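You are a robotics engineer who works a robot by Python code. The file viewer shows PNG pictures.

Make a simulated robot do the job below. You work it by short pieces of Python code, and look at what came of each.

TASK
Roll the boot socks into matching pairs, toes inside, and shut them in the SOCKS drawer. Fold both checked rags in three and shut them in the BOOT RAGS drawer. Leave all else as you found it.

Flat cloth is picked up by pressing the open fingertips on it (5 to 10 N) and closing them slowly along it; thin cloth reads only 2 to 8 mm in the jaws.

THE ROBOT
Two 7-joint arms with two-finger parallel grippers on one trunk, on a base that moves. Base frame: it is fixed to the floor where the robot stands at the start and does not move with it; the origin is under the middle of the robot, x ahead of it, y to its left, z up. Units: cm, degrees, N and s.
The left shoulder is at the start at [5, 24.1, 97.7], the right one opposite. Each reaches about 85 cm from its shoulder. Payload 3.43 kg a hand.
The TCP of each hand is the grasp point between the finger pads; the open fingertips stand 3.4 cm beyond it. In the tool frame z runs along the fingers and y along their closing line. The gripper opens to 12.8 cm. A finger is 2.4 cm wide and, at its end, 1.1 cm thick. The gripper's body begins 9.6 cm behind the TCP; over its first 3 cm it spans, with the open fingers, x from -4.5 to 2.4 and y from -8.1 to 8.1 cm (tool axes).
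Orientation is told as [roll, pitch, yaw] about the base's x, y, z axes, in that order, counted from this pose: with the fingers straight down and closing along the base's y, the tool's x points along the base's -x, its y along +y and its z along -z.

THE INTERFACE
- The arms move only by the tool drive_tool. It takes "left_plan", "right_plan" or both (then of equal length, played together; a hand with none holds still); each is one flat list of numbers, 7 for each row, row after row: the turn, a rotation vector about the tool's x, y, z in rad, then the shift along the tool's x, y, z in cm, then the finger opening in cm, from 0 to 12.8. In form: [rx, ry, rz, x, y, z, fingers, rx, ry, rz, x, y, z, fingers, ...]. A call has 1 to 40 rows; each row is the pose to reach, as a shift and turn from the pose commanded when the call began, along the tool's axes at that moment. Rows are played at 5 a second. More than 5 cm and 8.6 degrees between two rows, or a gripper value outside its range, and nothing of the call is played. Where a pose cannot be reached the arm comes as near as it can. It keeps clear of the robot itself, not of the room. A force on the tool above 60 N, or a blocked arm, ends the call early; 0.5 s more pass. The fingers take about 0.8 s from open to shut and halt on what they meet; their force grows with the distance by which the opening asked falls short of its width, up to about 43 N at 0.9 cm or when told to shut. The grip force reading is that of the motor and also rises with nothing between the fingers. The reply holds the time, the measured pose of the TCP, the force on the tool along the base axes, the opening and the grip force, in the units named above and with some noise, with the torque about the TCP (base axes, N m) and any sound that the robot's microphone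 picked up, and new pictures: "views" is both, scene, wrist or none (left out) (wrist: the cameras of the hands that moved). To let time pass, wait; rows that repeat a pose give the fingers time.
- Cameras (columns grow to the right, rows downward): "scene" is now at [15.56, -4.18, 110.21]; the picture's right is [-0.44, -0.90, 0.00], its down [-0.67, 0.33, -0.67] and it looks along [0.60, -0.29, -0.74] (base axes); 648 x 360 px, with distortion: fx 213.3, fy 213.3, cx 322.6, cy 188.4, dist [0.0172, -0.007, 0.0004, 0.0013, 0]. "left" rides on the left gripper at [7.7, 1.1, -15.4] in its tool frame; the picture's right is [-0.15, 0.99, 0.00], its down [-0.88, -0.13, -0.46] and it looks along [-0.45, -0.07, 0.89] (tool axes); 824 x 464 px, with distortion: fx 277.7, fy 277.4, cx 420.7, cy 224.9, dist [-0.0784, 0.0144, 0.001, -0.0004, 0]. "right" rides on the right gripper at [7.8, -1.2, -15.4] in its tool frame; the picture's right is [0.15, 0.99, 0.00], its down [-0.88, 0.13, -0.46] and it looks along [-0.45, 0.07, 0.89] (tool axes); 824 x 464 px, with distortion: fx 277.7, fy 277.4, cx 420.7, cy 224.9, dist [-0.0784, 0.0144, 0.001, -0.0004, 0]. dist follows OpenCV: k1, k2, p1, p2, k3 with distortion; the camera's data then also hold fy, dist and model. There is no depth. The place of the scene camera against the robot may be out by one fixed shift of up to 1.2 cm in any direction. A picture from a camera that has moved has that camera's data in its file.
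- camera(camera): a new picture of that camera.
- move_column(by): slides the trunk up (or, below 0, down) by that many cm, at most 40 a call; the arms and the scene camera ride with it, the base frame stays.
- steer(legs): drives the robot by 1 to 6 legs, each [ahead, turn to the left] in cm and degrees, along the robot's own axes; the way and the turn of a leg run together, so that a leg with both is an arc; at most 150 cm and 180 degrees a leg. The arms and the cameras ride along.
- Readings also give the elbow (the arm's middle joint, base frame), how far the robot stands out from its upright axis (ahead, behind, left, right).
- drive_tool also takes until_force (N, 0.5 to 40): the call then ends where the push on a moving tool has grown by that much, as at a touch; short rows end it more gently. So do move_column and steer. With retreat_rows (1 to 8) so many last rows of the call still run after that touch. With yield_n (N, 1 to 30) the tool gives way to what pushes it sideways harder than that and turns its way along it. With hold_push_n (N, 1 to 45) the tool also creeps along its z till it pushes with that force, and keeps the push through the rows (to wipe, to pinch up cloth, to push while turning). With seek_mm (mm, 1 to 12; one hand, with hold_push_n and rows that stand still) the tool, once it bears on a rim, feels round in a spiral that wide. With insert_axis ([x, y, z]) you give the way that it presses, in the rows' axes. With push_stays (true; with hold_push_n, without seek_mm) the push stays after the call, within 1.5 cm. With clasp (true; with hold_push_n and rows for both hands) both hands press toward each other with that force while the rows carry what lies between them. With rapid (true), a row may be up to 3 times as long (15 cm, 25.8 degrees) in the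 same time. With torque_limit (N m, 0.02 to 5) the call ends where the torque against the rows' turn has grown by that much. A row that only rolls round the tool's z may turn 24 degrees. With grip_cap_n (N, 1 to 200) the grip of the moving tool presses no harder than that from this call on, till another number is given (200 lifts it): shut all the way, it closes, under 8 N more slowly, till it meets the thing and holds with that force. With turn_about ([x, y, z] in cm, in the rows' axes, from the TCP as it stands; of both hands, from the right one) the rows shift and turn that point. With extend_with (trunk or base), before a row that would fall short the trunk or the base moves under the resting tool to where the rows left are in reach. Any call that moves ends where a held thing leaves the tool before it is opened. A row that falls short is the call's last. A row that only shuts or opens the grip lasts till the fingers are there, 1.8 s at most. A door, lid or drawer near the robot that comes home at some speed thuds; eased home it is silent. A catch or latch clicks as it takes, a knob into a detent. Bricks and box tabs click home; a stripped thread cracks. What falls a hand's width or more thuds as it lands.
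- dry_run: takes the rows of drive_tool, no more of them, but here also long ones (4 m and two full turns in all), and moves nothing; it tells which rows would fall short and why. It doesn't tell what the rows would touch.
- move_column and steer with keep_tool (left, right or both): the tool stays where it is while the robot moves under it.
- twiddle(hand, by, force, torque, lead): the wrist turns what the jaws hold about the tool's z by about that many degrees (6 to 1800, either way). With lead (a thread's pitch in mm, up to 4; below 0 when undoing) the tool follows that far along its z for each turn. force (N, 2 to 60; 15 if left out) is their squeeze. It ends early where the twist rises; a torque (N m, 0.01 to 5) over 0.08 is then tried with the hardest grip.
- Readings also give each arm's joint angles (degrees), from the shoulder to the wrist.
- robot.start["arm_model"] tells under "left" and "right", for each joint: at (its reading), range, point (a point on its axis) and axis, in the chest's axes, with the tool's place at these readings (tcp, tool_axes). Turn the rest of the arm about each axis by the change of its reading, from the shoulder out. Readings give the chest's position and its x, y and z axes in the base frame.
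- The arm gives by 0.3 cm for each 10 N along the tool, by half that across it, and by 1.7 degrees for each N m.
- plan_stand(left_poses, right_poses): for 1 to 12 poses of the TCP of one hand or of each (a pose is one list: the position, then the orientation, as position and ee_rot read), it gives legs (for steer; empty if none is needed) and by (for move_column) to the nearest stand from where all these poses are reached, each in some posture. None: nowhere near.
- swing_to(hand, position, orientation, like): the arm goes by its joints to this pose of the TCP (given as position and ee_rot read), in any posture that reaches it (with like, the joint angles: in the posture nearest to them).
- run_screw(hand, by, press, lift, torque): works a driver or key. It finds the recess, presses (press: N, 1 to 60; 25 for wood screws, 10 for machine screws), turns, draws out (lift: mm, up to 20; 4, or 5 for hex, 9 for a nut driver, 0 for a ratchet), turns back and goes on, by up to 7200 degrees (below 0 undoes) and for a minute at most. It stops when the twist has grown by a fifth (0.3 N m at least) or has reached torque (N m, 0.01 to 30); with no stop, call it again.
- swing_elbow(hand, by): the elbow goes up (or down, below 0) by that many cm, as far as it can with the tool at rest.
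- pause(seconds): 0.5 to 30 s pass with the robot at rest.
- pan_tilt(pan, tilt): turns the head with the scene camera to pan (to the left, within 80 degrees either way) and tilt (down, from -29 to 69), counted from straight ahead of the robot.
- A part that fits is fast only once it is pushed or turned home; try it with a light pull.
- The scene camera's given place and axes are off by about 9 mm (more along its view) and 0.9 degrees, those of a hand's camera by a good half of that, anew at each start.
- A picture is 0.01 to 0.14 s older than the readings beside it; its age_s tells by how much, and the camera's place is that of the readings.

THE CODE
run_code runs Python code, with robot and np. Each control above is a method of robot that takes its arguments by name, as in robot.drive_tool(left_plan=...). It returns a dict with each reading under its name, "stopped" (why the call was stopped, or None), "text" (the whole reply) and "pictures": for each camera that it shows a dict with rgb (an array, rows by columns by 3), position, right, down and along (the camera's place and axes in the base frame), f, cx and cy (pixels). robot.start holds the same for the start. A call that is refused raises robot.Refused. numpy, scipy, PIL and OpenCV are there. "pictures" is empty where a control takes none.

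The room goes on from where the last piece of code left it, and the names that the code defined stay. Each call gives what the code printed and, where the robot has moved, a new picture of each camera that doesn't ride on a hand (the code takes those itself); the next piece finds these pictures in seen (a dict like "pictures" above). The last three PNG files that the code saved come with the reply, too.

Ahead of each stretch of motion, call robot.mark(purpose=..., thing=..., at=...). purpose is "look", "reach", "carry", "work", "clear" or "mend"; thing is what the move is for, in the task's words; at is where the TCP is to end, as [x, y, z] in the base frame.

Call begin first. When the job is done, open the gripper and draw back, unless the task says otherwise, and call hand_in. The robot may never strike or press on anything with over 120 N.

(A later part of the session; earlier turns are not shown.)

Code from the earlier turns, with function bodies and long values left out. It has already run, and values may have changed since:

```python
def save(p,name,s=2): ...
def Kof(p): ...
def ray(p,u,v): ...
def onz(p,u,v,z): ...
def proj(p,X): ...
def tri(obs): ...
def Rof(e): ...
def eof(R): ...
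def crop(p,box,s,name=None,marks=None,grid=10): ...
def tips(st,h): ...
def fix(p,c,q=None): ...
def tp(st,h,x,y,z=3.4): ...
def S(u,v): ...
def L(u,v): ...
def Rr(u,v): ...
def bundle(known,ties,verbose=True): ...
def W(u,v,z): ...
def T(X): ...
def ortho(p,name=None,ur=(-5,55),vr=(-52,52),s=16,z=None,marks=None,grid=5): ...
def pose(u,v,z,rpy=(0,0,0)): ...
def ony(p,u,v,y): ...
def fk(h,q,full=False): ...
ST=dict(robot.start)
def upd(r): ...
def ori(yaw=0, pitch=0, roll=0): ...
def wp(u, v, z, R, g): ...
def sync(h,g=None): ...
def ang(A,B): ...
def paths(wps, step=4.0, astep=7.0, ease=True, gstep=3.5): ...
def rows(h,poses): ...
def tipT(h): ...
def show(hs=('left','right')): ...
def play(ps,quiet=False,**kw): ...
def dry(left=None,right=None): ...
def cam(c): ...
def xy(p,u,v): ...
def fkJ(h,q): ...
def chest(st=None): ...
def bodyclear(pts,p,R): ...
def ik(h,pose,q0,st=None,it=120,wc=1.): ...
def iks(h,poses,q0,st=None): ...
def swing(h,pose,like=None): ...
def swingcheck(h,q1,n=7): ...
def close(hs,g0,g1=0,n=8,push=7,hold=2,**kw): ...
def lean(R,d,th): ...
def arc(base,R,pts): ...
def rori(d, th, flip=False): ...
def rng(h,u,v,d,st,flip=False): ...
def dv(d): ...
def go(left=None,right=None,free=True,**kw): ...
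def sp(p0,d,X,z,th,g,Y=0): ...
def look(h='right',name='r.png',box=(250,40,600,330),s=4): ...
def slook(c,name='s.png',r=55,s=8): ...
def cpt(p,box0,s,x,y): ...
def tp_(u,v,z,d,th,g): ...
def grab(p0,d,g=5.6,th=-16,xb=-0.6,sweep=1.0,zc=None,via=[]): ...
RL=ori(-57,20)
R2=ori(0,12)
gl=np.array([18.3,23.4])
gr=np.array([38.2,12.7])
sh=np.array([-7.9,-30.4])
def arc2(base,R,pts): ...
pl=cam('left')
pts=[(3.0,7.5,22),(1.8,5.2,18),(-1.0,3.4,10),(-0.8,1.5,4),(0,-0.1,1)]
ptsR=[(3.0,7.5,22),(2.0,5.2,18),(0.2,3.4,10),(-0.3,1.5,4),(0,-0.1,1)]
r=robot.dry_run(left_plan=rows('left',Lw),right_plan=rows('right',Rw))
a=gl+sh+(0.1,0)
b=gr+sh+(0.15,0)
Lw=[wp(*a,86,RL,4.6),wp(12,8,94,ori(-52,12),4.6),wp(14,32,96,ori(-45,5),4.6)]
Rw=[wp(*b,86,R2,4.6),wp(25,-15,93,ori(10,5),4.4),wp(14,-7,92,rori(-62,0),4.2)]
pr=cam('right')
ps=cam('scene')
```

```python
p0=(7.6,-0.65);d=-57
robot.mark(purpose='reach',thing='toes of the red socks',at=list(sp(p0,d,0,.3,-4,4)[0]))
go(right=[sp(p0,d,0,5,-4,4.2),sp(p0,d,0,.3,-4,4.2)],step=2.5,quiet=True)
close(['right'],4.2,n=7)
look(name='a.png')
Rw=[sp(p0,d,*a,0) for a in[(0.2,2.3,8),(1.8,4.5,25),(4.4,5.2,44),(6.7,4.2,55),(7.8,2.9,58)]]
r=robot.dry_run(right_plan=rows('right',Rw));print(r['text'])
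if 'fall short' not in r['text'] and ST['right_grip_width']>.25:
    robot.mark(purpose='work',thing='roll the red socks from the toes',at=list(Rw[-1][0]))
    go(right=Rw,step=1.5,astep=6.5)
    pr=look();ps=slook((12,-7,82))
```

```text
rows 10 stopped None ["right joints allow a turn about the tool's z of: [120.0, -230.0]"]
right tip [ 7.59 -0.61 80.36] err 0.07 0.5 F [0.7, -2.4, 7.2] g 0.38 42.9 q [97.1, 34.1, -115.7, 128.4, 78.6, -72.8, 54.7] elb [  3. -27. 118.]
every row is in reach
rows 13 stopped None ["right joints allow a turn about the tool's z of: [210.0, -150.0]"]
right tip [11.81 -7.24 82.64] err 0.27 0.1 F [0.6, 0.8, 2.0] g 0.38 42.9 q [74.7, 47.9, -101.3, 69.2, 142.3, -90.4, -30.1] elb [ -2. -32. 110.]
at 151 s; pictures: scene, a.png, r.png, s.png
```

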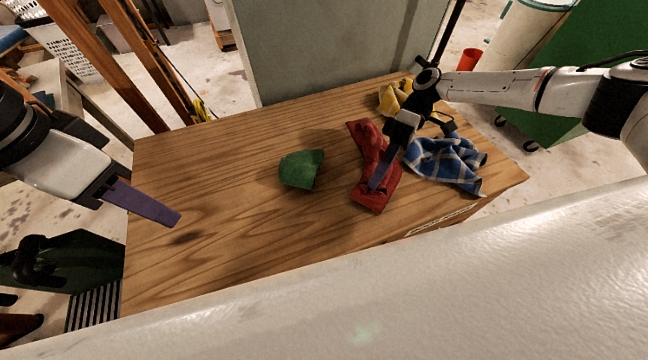

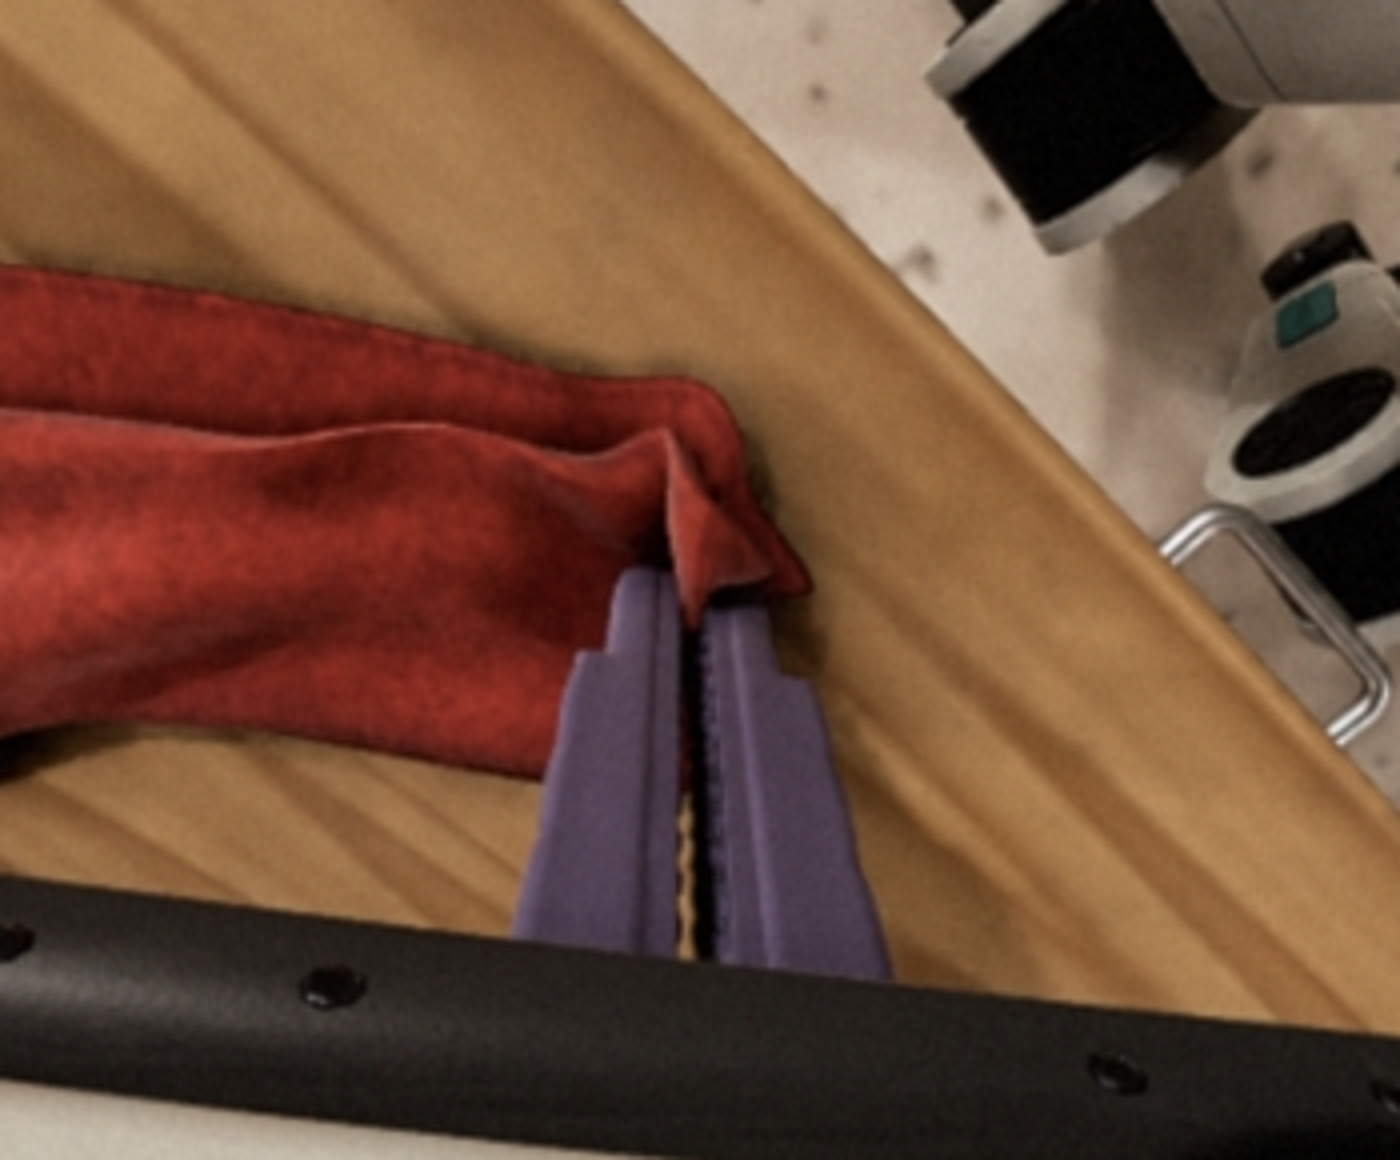

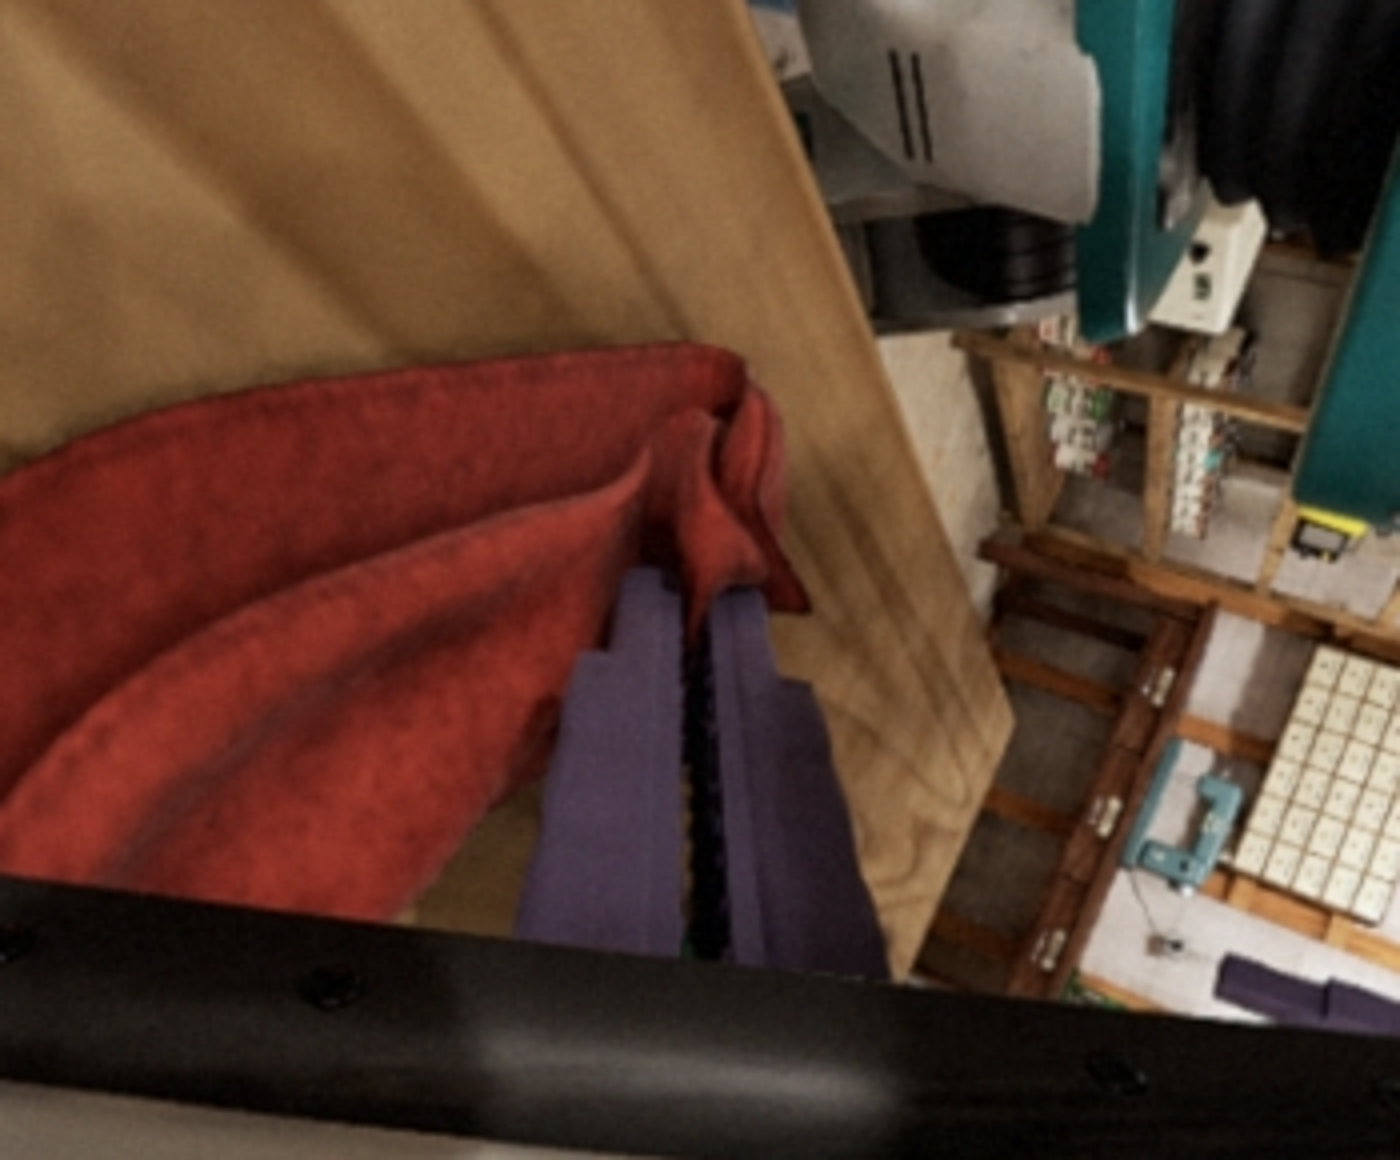

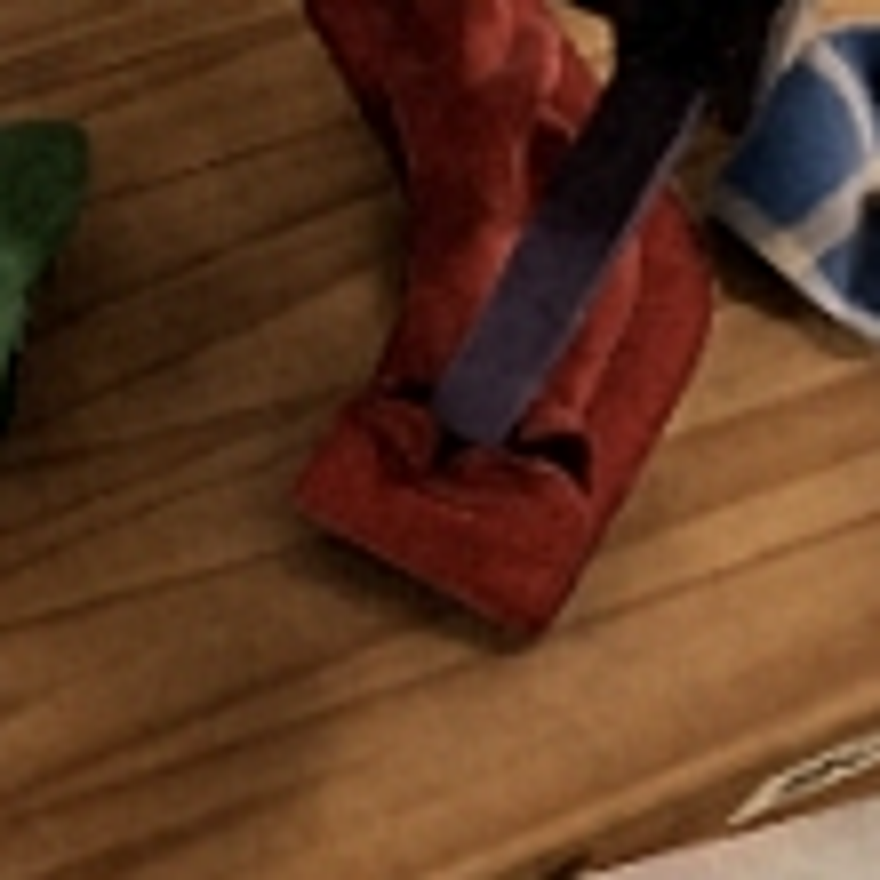

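```python
robot.mark(purpose='clear',thing='red socks',at=list(sp(p0,d,6,8,5,4.6)[0]))
go(right=[sp(p0,d,8.3,2.7,58,2.0)],hold=2,quiet=True)
go(right=[sp(p0,d,11.2,4.4,56,2.2),sp(p0,d,10.2,8,38,3.5),sp(p0,d,6,8,5,4.6)],step=2.5)
pr=look();ps=slook((12,-7,82))
ortho(pr,'o.png',ur=(0,26),vr=(-24,4),s=30,z=81.3)
```

```text
rows 11 stopped None ["right joints allow a turn about the tool's z of: [140.0, -200.0]"]
right tip [10.94 -5.71 88.03] err 0.08 0.3 F [-0.2, -0.2, 0.8] g 4.67 0.1 q [105.1, 50.1, -109.1, 121.7, 98.7, -76.5, 28.4] elb [ -3. -33. 121.]
at 155 s; pictures: scene, r.png, s.png, o.png
```

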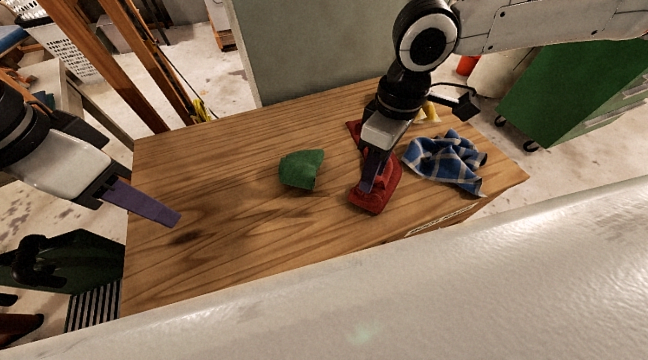

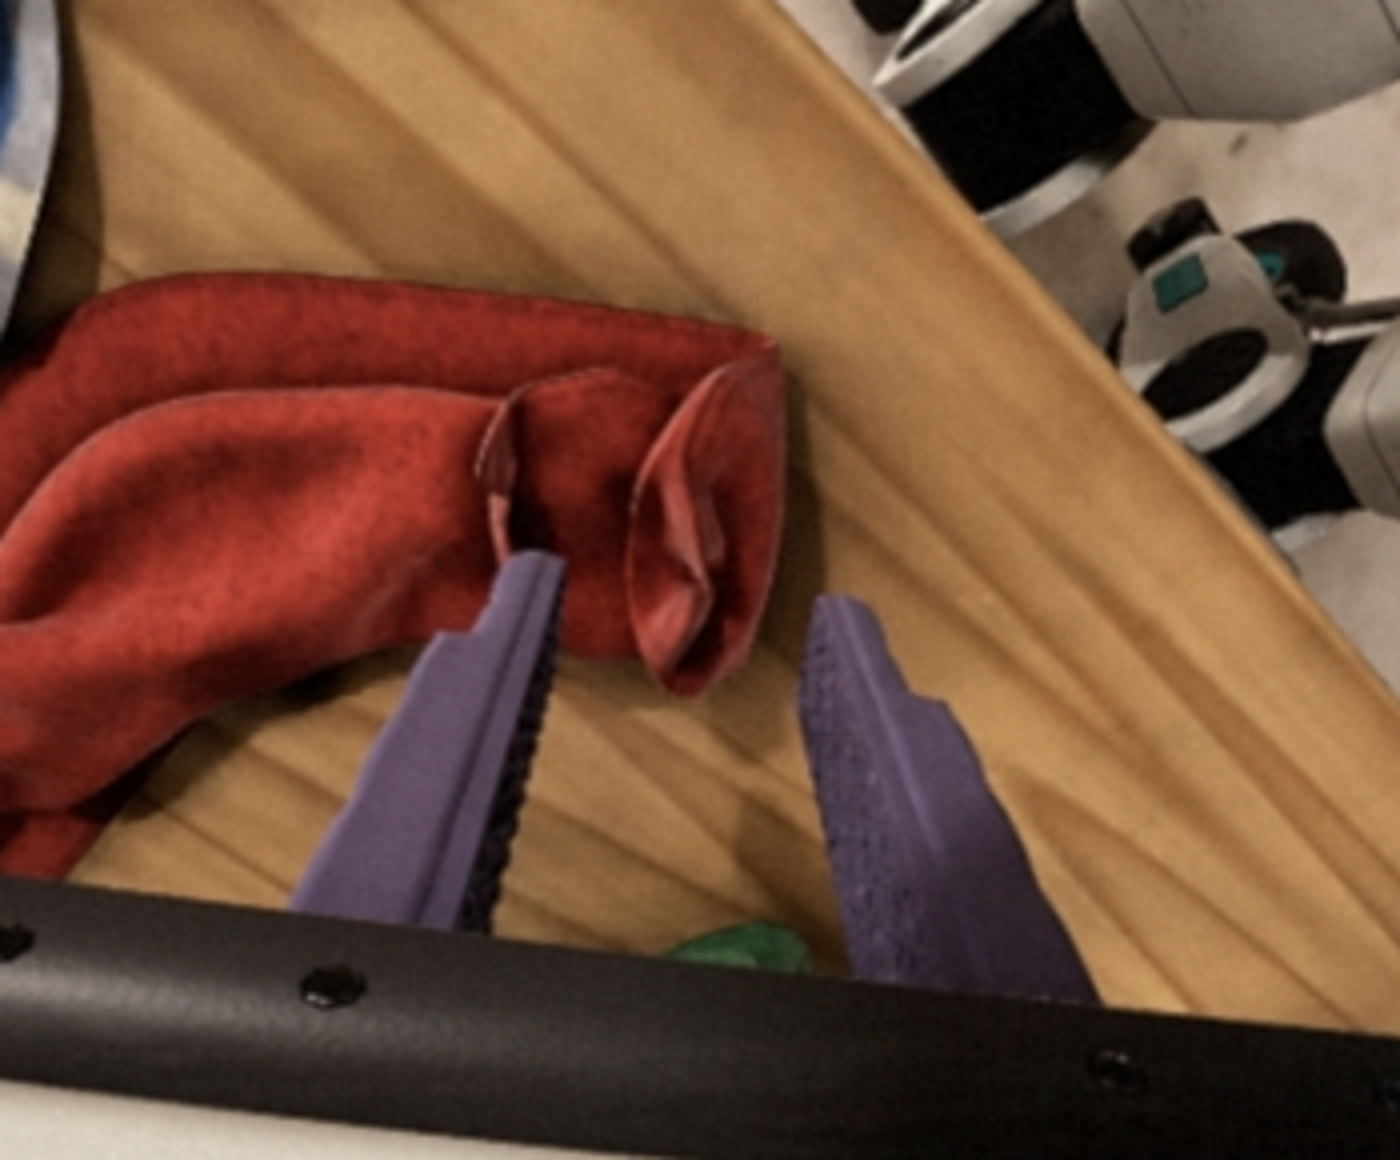

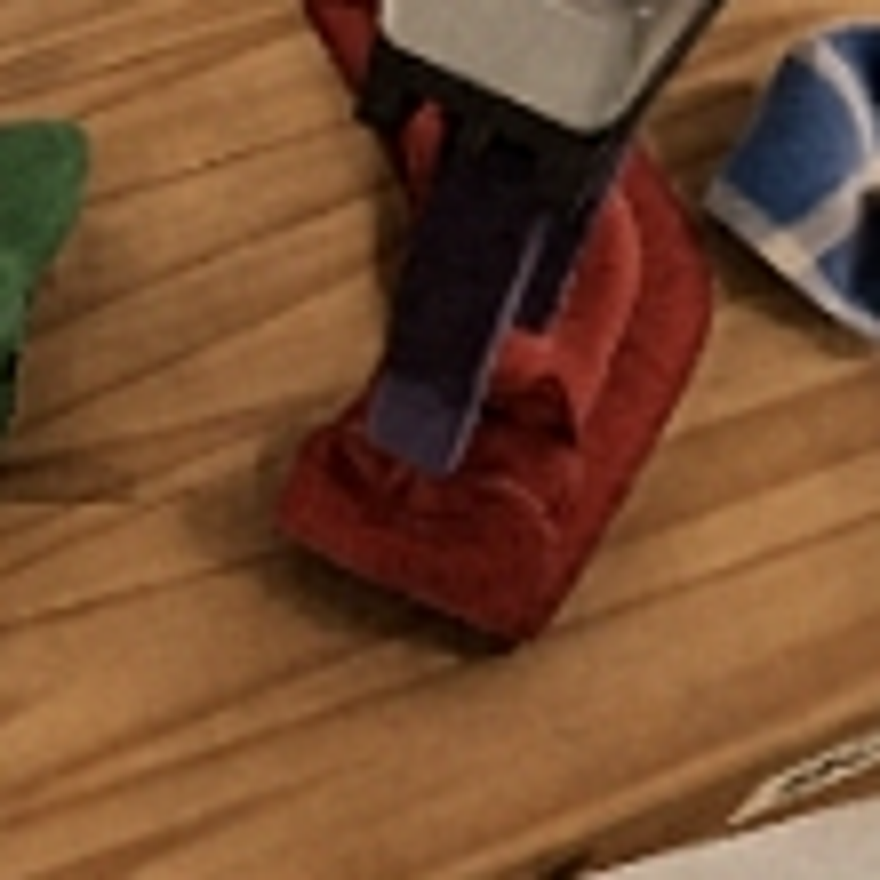

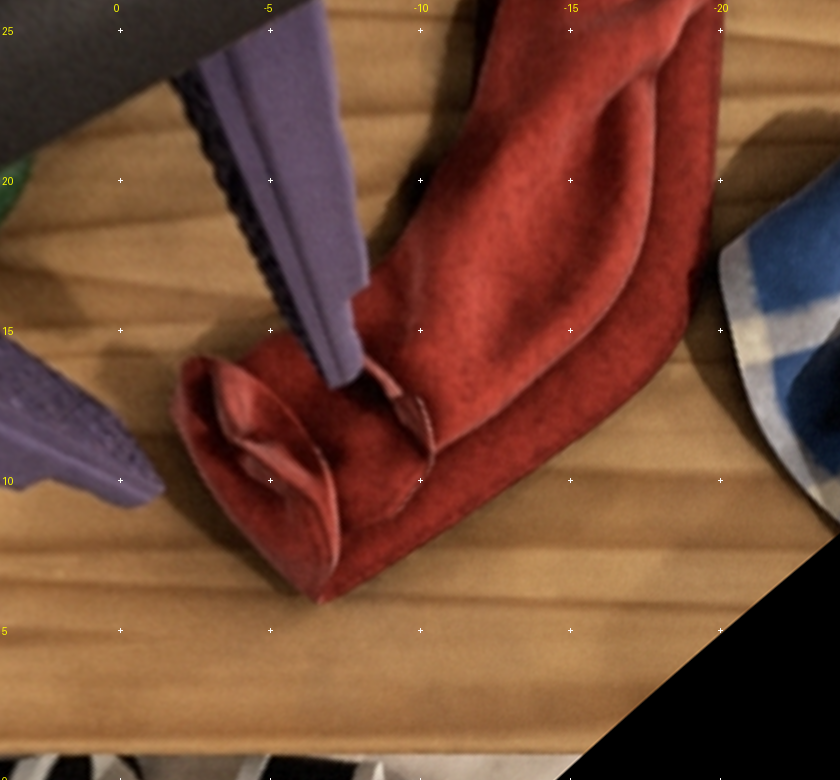

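```python
p0=(9.35,-4.25);d=-55
robot.mark(purpose='reach',thing='rolled end of the red socks',at=list(sp(p0,d,2.5,.7,-14,0)[0]))
Rw=[sp(p0,d,-2.6,7,-8,4.6),sp(p0,d,-3.8,3.6,-14,4.6),sp(p0,d,-1.2,2.6,-14,4.6),sp(p0,d,1.0,1.7,-14,4.6),sp(p0,d,1.5,0.98,-14,4.6)]
r=robot.dry_run(right_plan=rows('right',Rw));print(r['text'])
if 'fall short' not in r['text']:
    go(right=Rw,step=1.5)
    pr=look();ps=slook((12,-7,82))
```

```text
every row is in reach
rows 12 stopped None ["right joints allow a turn about the tool's z of: [120.0, -230.0]"]
right tip [10.15 -5.43 80.93] err 0.08 0.4 F [-1.6, 0.7, -0.6] g 4.67 0.2 q [100.7, 35.1, -120.7, 129.3, 72.2, -76.5, 54.7] elb [  3. -27. 120.]
at 158 s; pictures: scene, r.png, s.png
```

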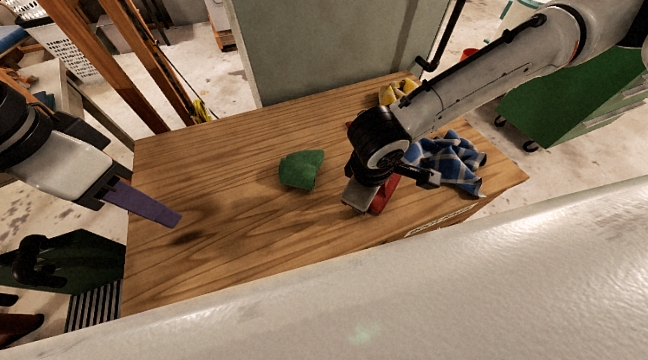

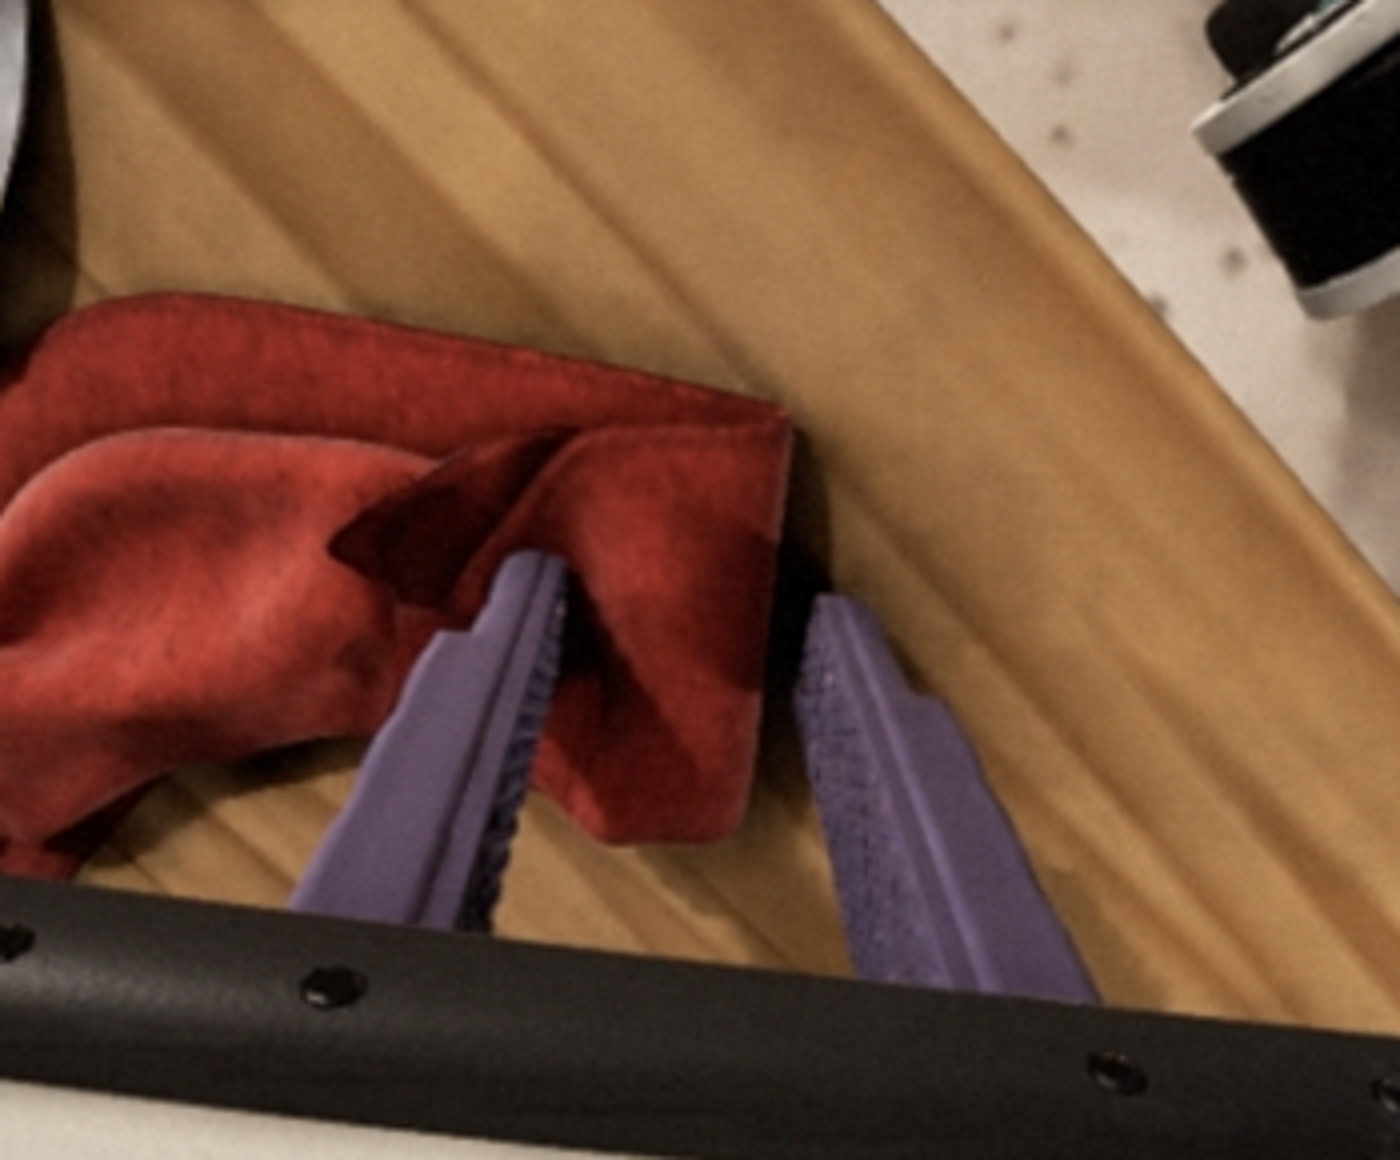

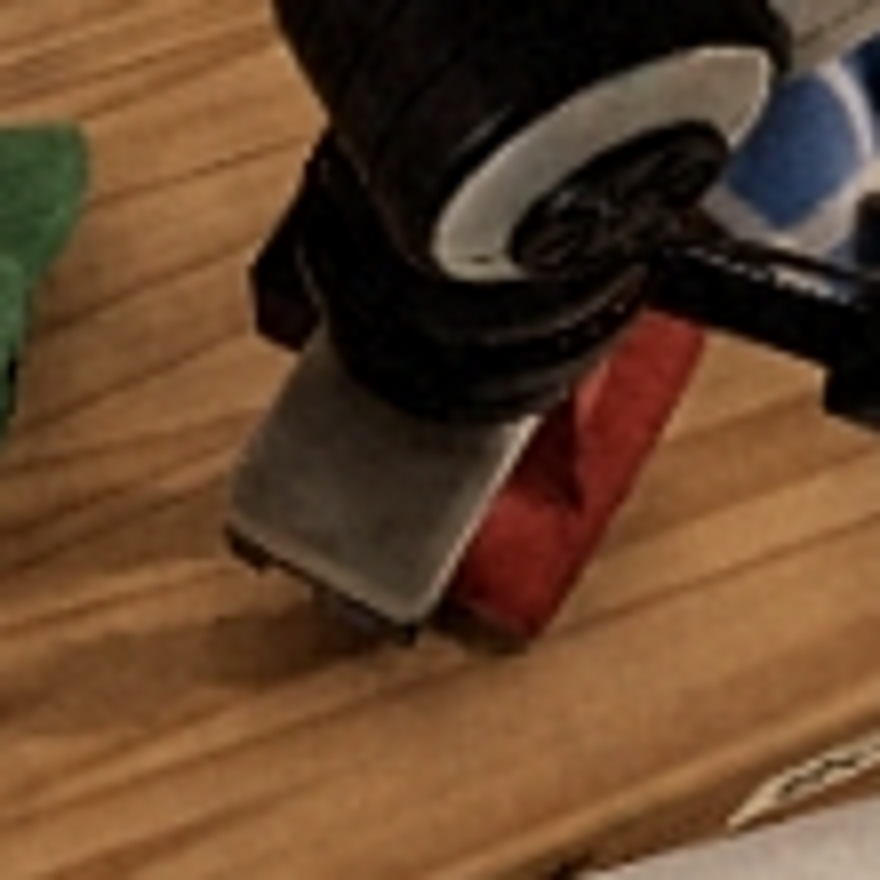

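```python
go(right=[sp(p0,d,2.4,.72,-14,1.2),sp(p0,d,2.4,.72,-14,0)],gstep=.6,ease=False,hold=2)
look(name='a.png')
Rw=[tp_(11.0,-6.6,3.5,-55,2,0),tp_(11.7,-7.6,6.6,-53,20,0),tp_(13.1,-9.3,7.2,-48,40,0),tp_(14.8,-11.1,5.6,-42,52,0),tp_(15.8,-12.1,3.7,-36,54,0)]
r=robot.dry_run(right_plan=rows('right',Rw));print(r['text'])
if 'fall short' not in r['text'] and ST['right_grip_width']>.5:
    robot.mark(purpose='work',thing='roll the red socks, second turn',at=list(Rw[-1][0]))
    go(right=Rw,step=1.5,astep=6.5)
    pr=look();ps=slook((15,-11,82))
```

```text
rows 10 stopped None ["right joints allow a turn about the tool's z of: [130.0, -230.0]"]
right tip [10.77 -6.21 80.82] err 0.11 0.1 F [-0.5, 1.1, 3.5] g 0.89 12.1 q [100.9, 36.0, -121.2, 128.4, 72.0, -76.3, 52.7] elb [  3. -28. 120.]
every row is in reach
rows 15 stopped None ["right joints allow a turn about the tool's z of: [230.0, -120.0]"]
right tip [ 15.72 -12.13  83.59] err 0.15 0.4 F [0.2, 1.1, 2.0] g 0.84 9.6 q [78.9, 26.4, -107.7, 34.8, 135.0, -113.7, -52.7] elb [  5. -23. 110.]
at 168 s; pictures: scene, a.png, r.png, s.png
```

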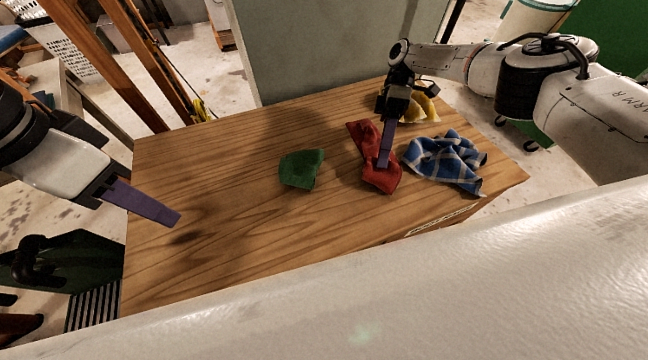

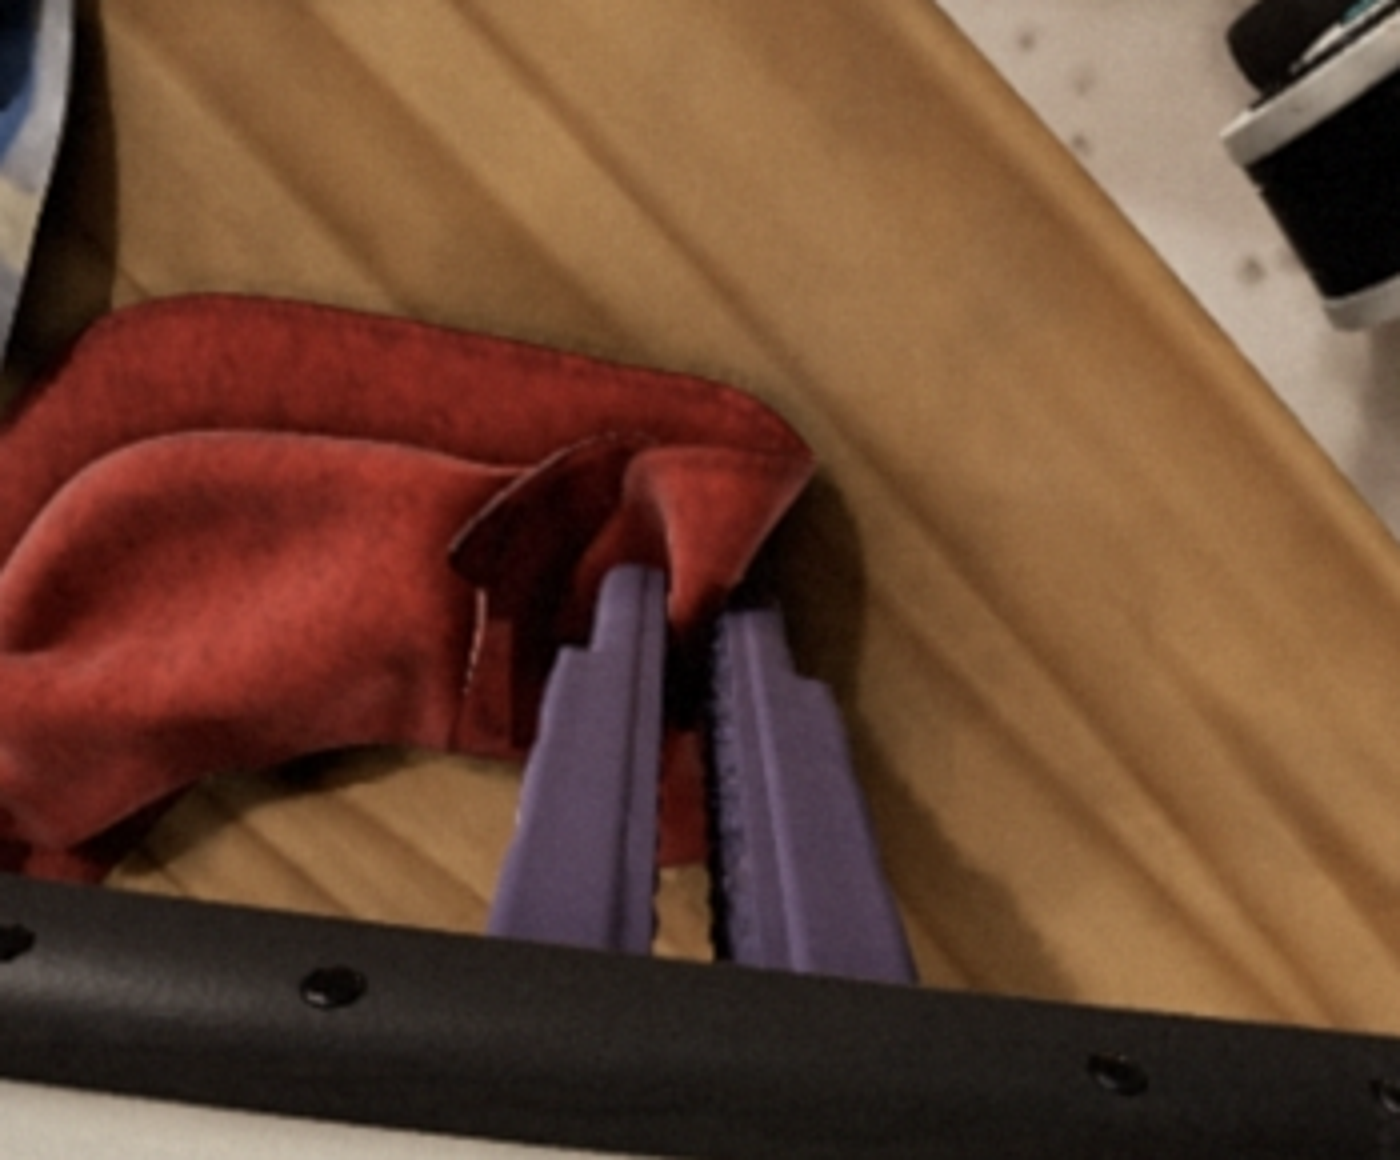

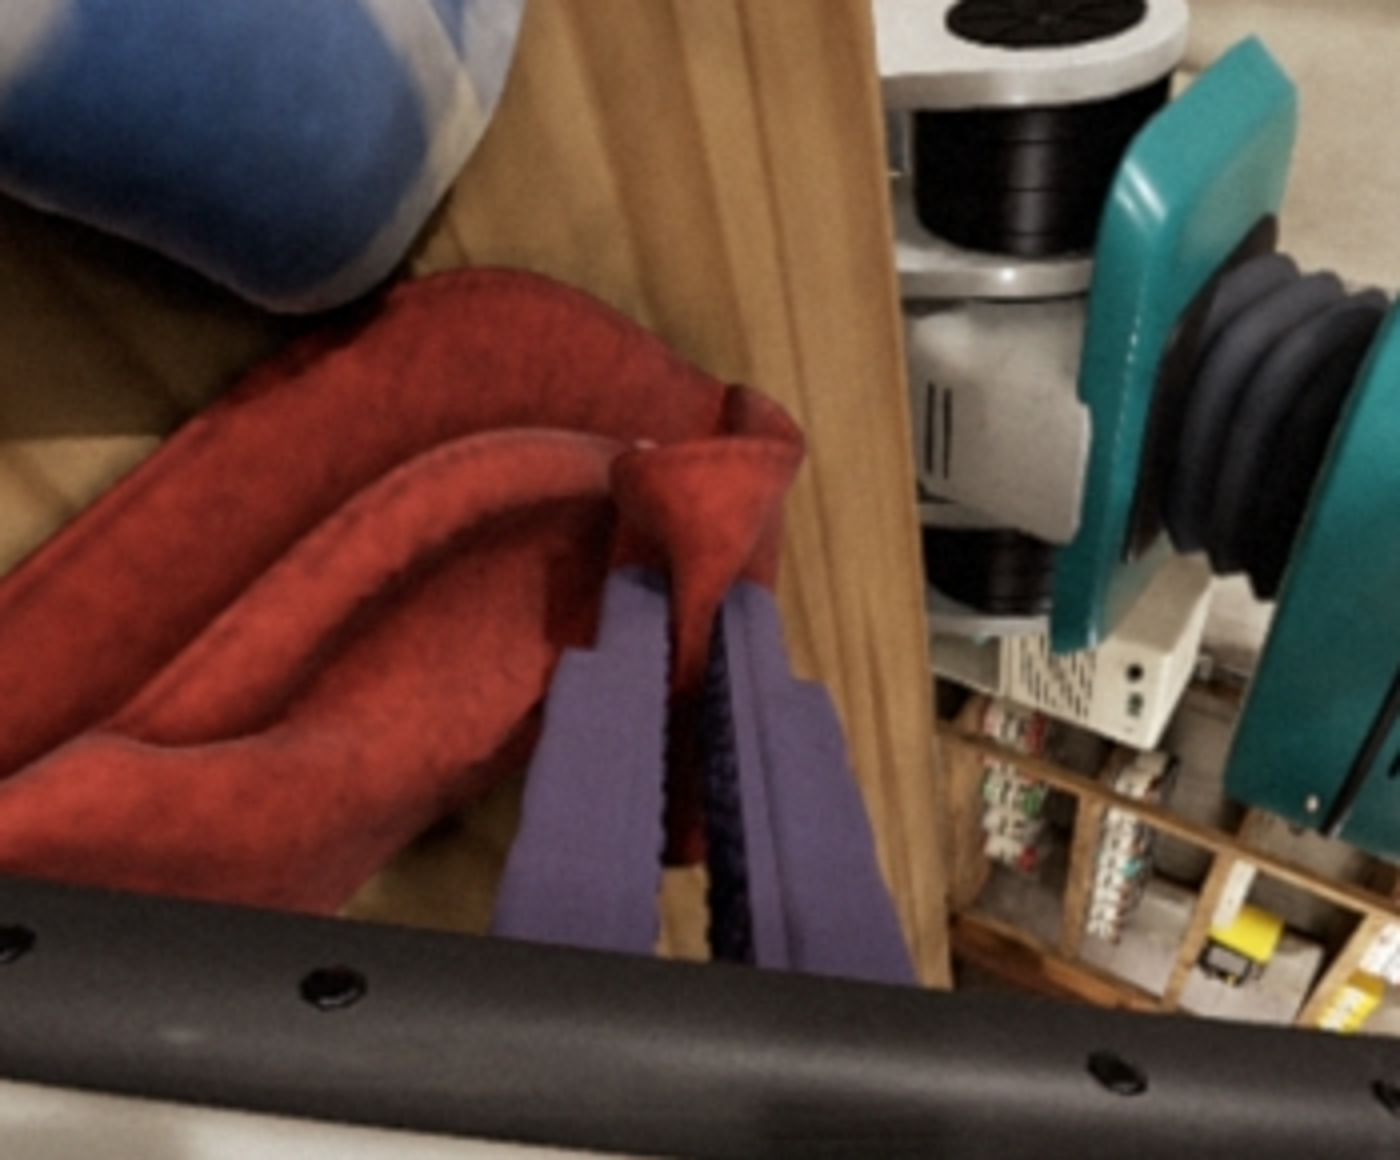

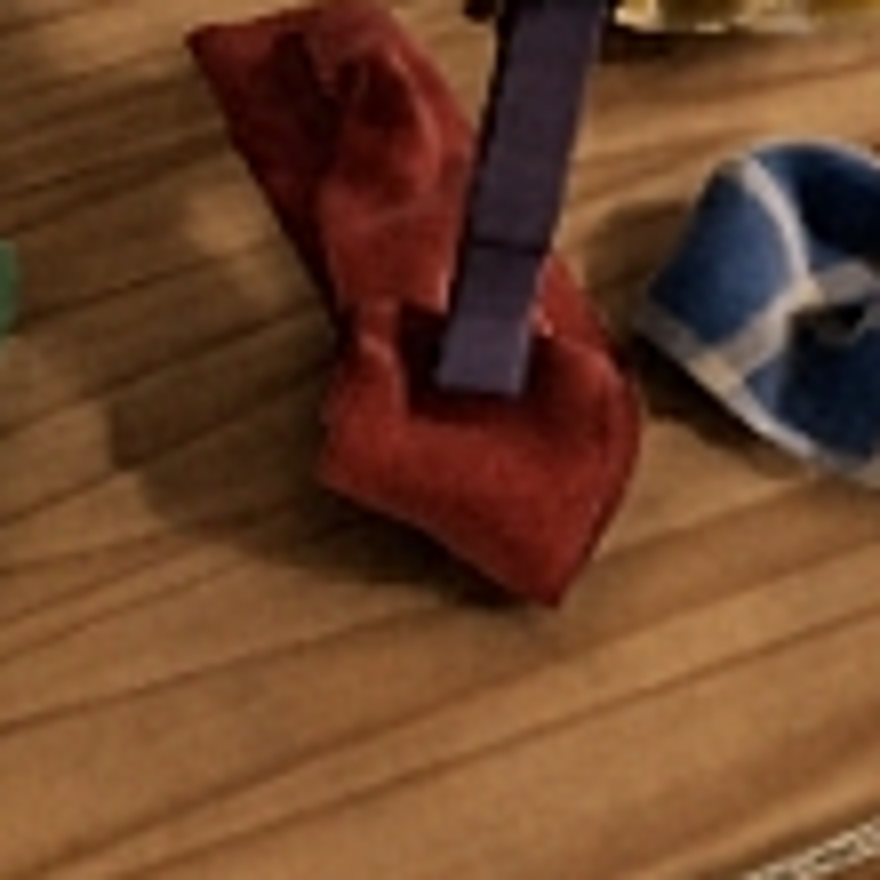

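```python
robot.mark(purpose='clear',thing='red socks',at=list(tp_(14.5,-10.5,9,-45,3,5.2)[0]))
Rw=[tp_(18.5,-14,5.4,-36,46,2.4),tp_(17.8,-13.4,9,-38,30,4),tp_(14.5,-10.5,9,-45,3,5.2)]
dry(right=Rw)
go(right=[tp_(16.2,-12.4,3.3,-36,52,2.2)],hold=2,quiet=True)
go(right=Rw,step=2.5)
pr=look();ps=slook((15,-11,82))
ortho(pr,'o.png',ur=(4,40),vr=(-26,0),s=28,z=81.5)
```

```text
every row is in reach
rows 10 stopped None ["right joints allow a turn about the tool's z of: [170.0, -170.0]"]
right tip [ 14.55 -10.47  89.03] err 0.06 0.3 F [-0.2, -0.1, 1.0] g 5.24 0.0 q [110.6, 51.5, -115.0, 113.9, 101.3, -76.8, 6.1] elb [ -4. -33. 122.]
at 172 s; pictures: scene, r.png, s.png, o.png
```

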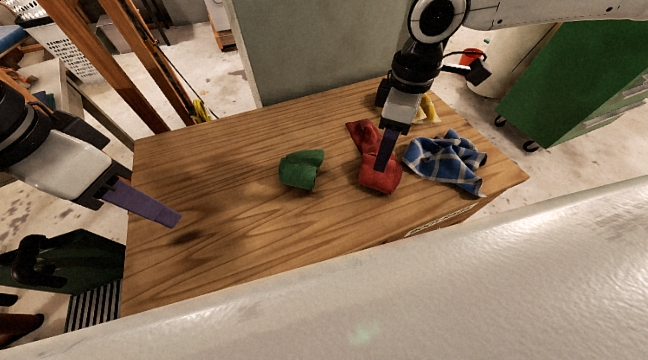

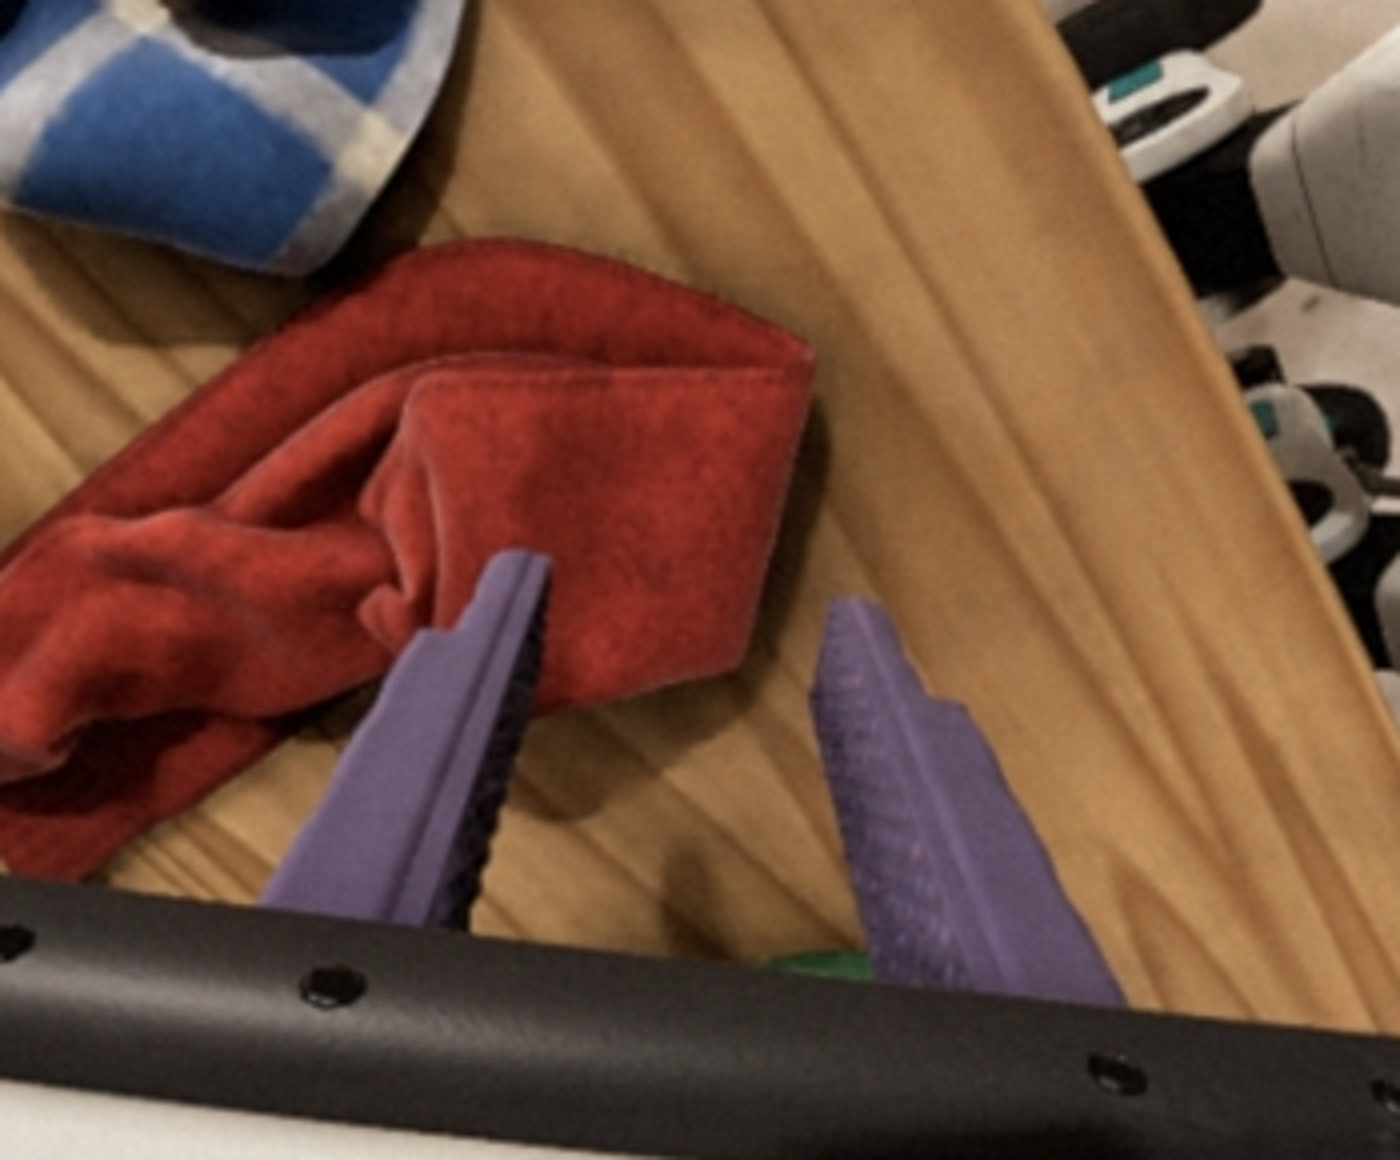

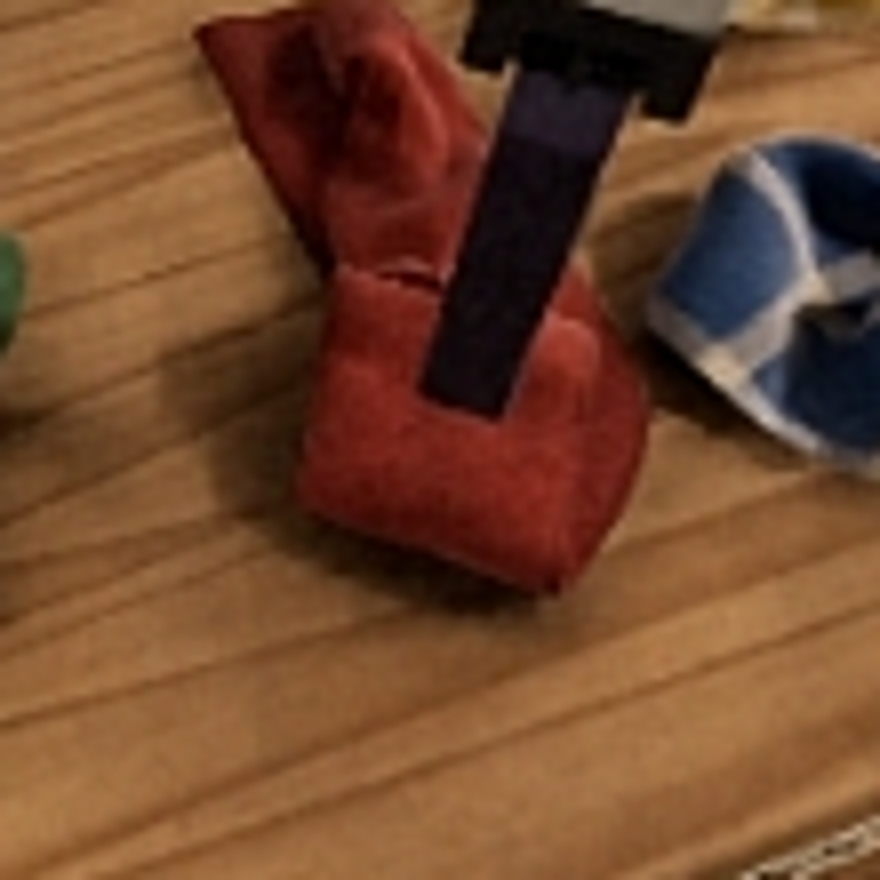

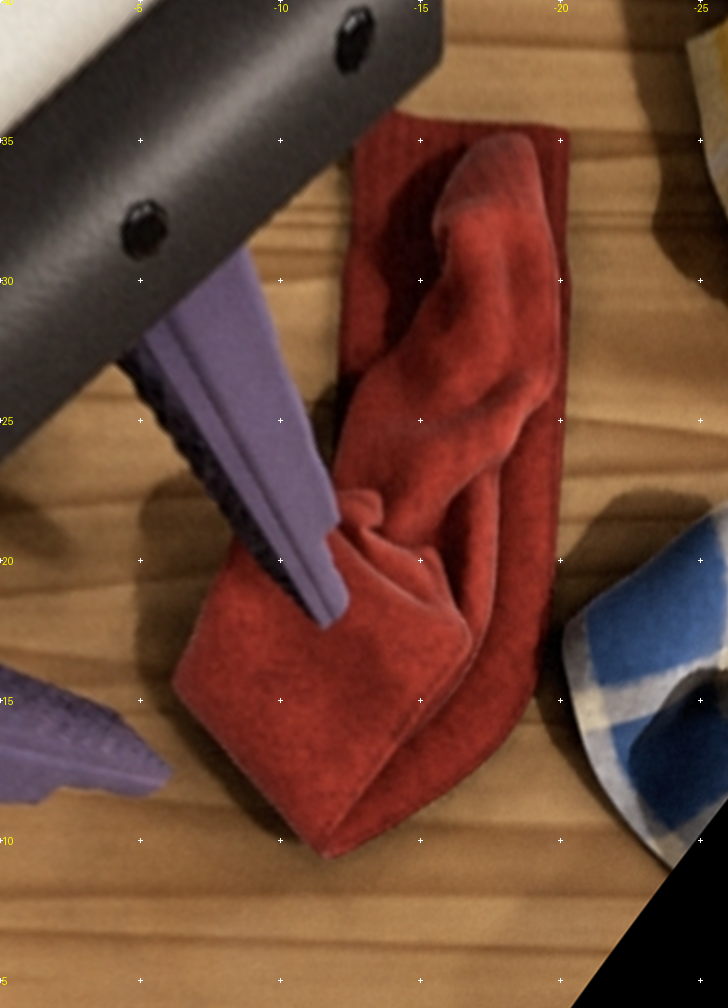

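```python
for a in[(23,-16,-5),(20,-12,-12),(18,-9,-20),(20,-5,-25)]: print(a,rng('right',*a,None))
pr=grab((12.4,-9.1),-48,g=5.8,th=-20,zc=.9,xb=-.7,sweep=1.2)
```

```text
(23, -16, -5) [-75, 35]
(20, -12, -12) [-75, 35]
(18, -9, -20) [-55, 45]
(20, -5, -25) [-65, 45]
rows 11 stopped None ["right joints allow a turn about the tool's z of: [140.0, -220.0]"]
right tip [ 14.59 -11.49  80.93] err 0.05 0.2 F [-0.5, -0.3, 2.7] g 0.81 38.1 q [103.9, 41.2, -126.3, 126.3, 65.3, -74.7, 40.9] elb [  0. -30. 120.]
at 177 s; pictures: scene, a.png, r.png
```

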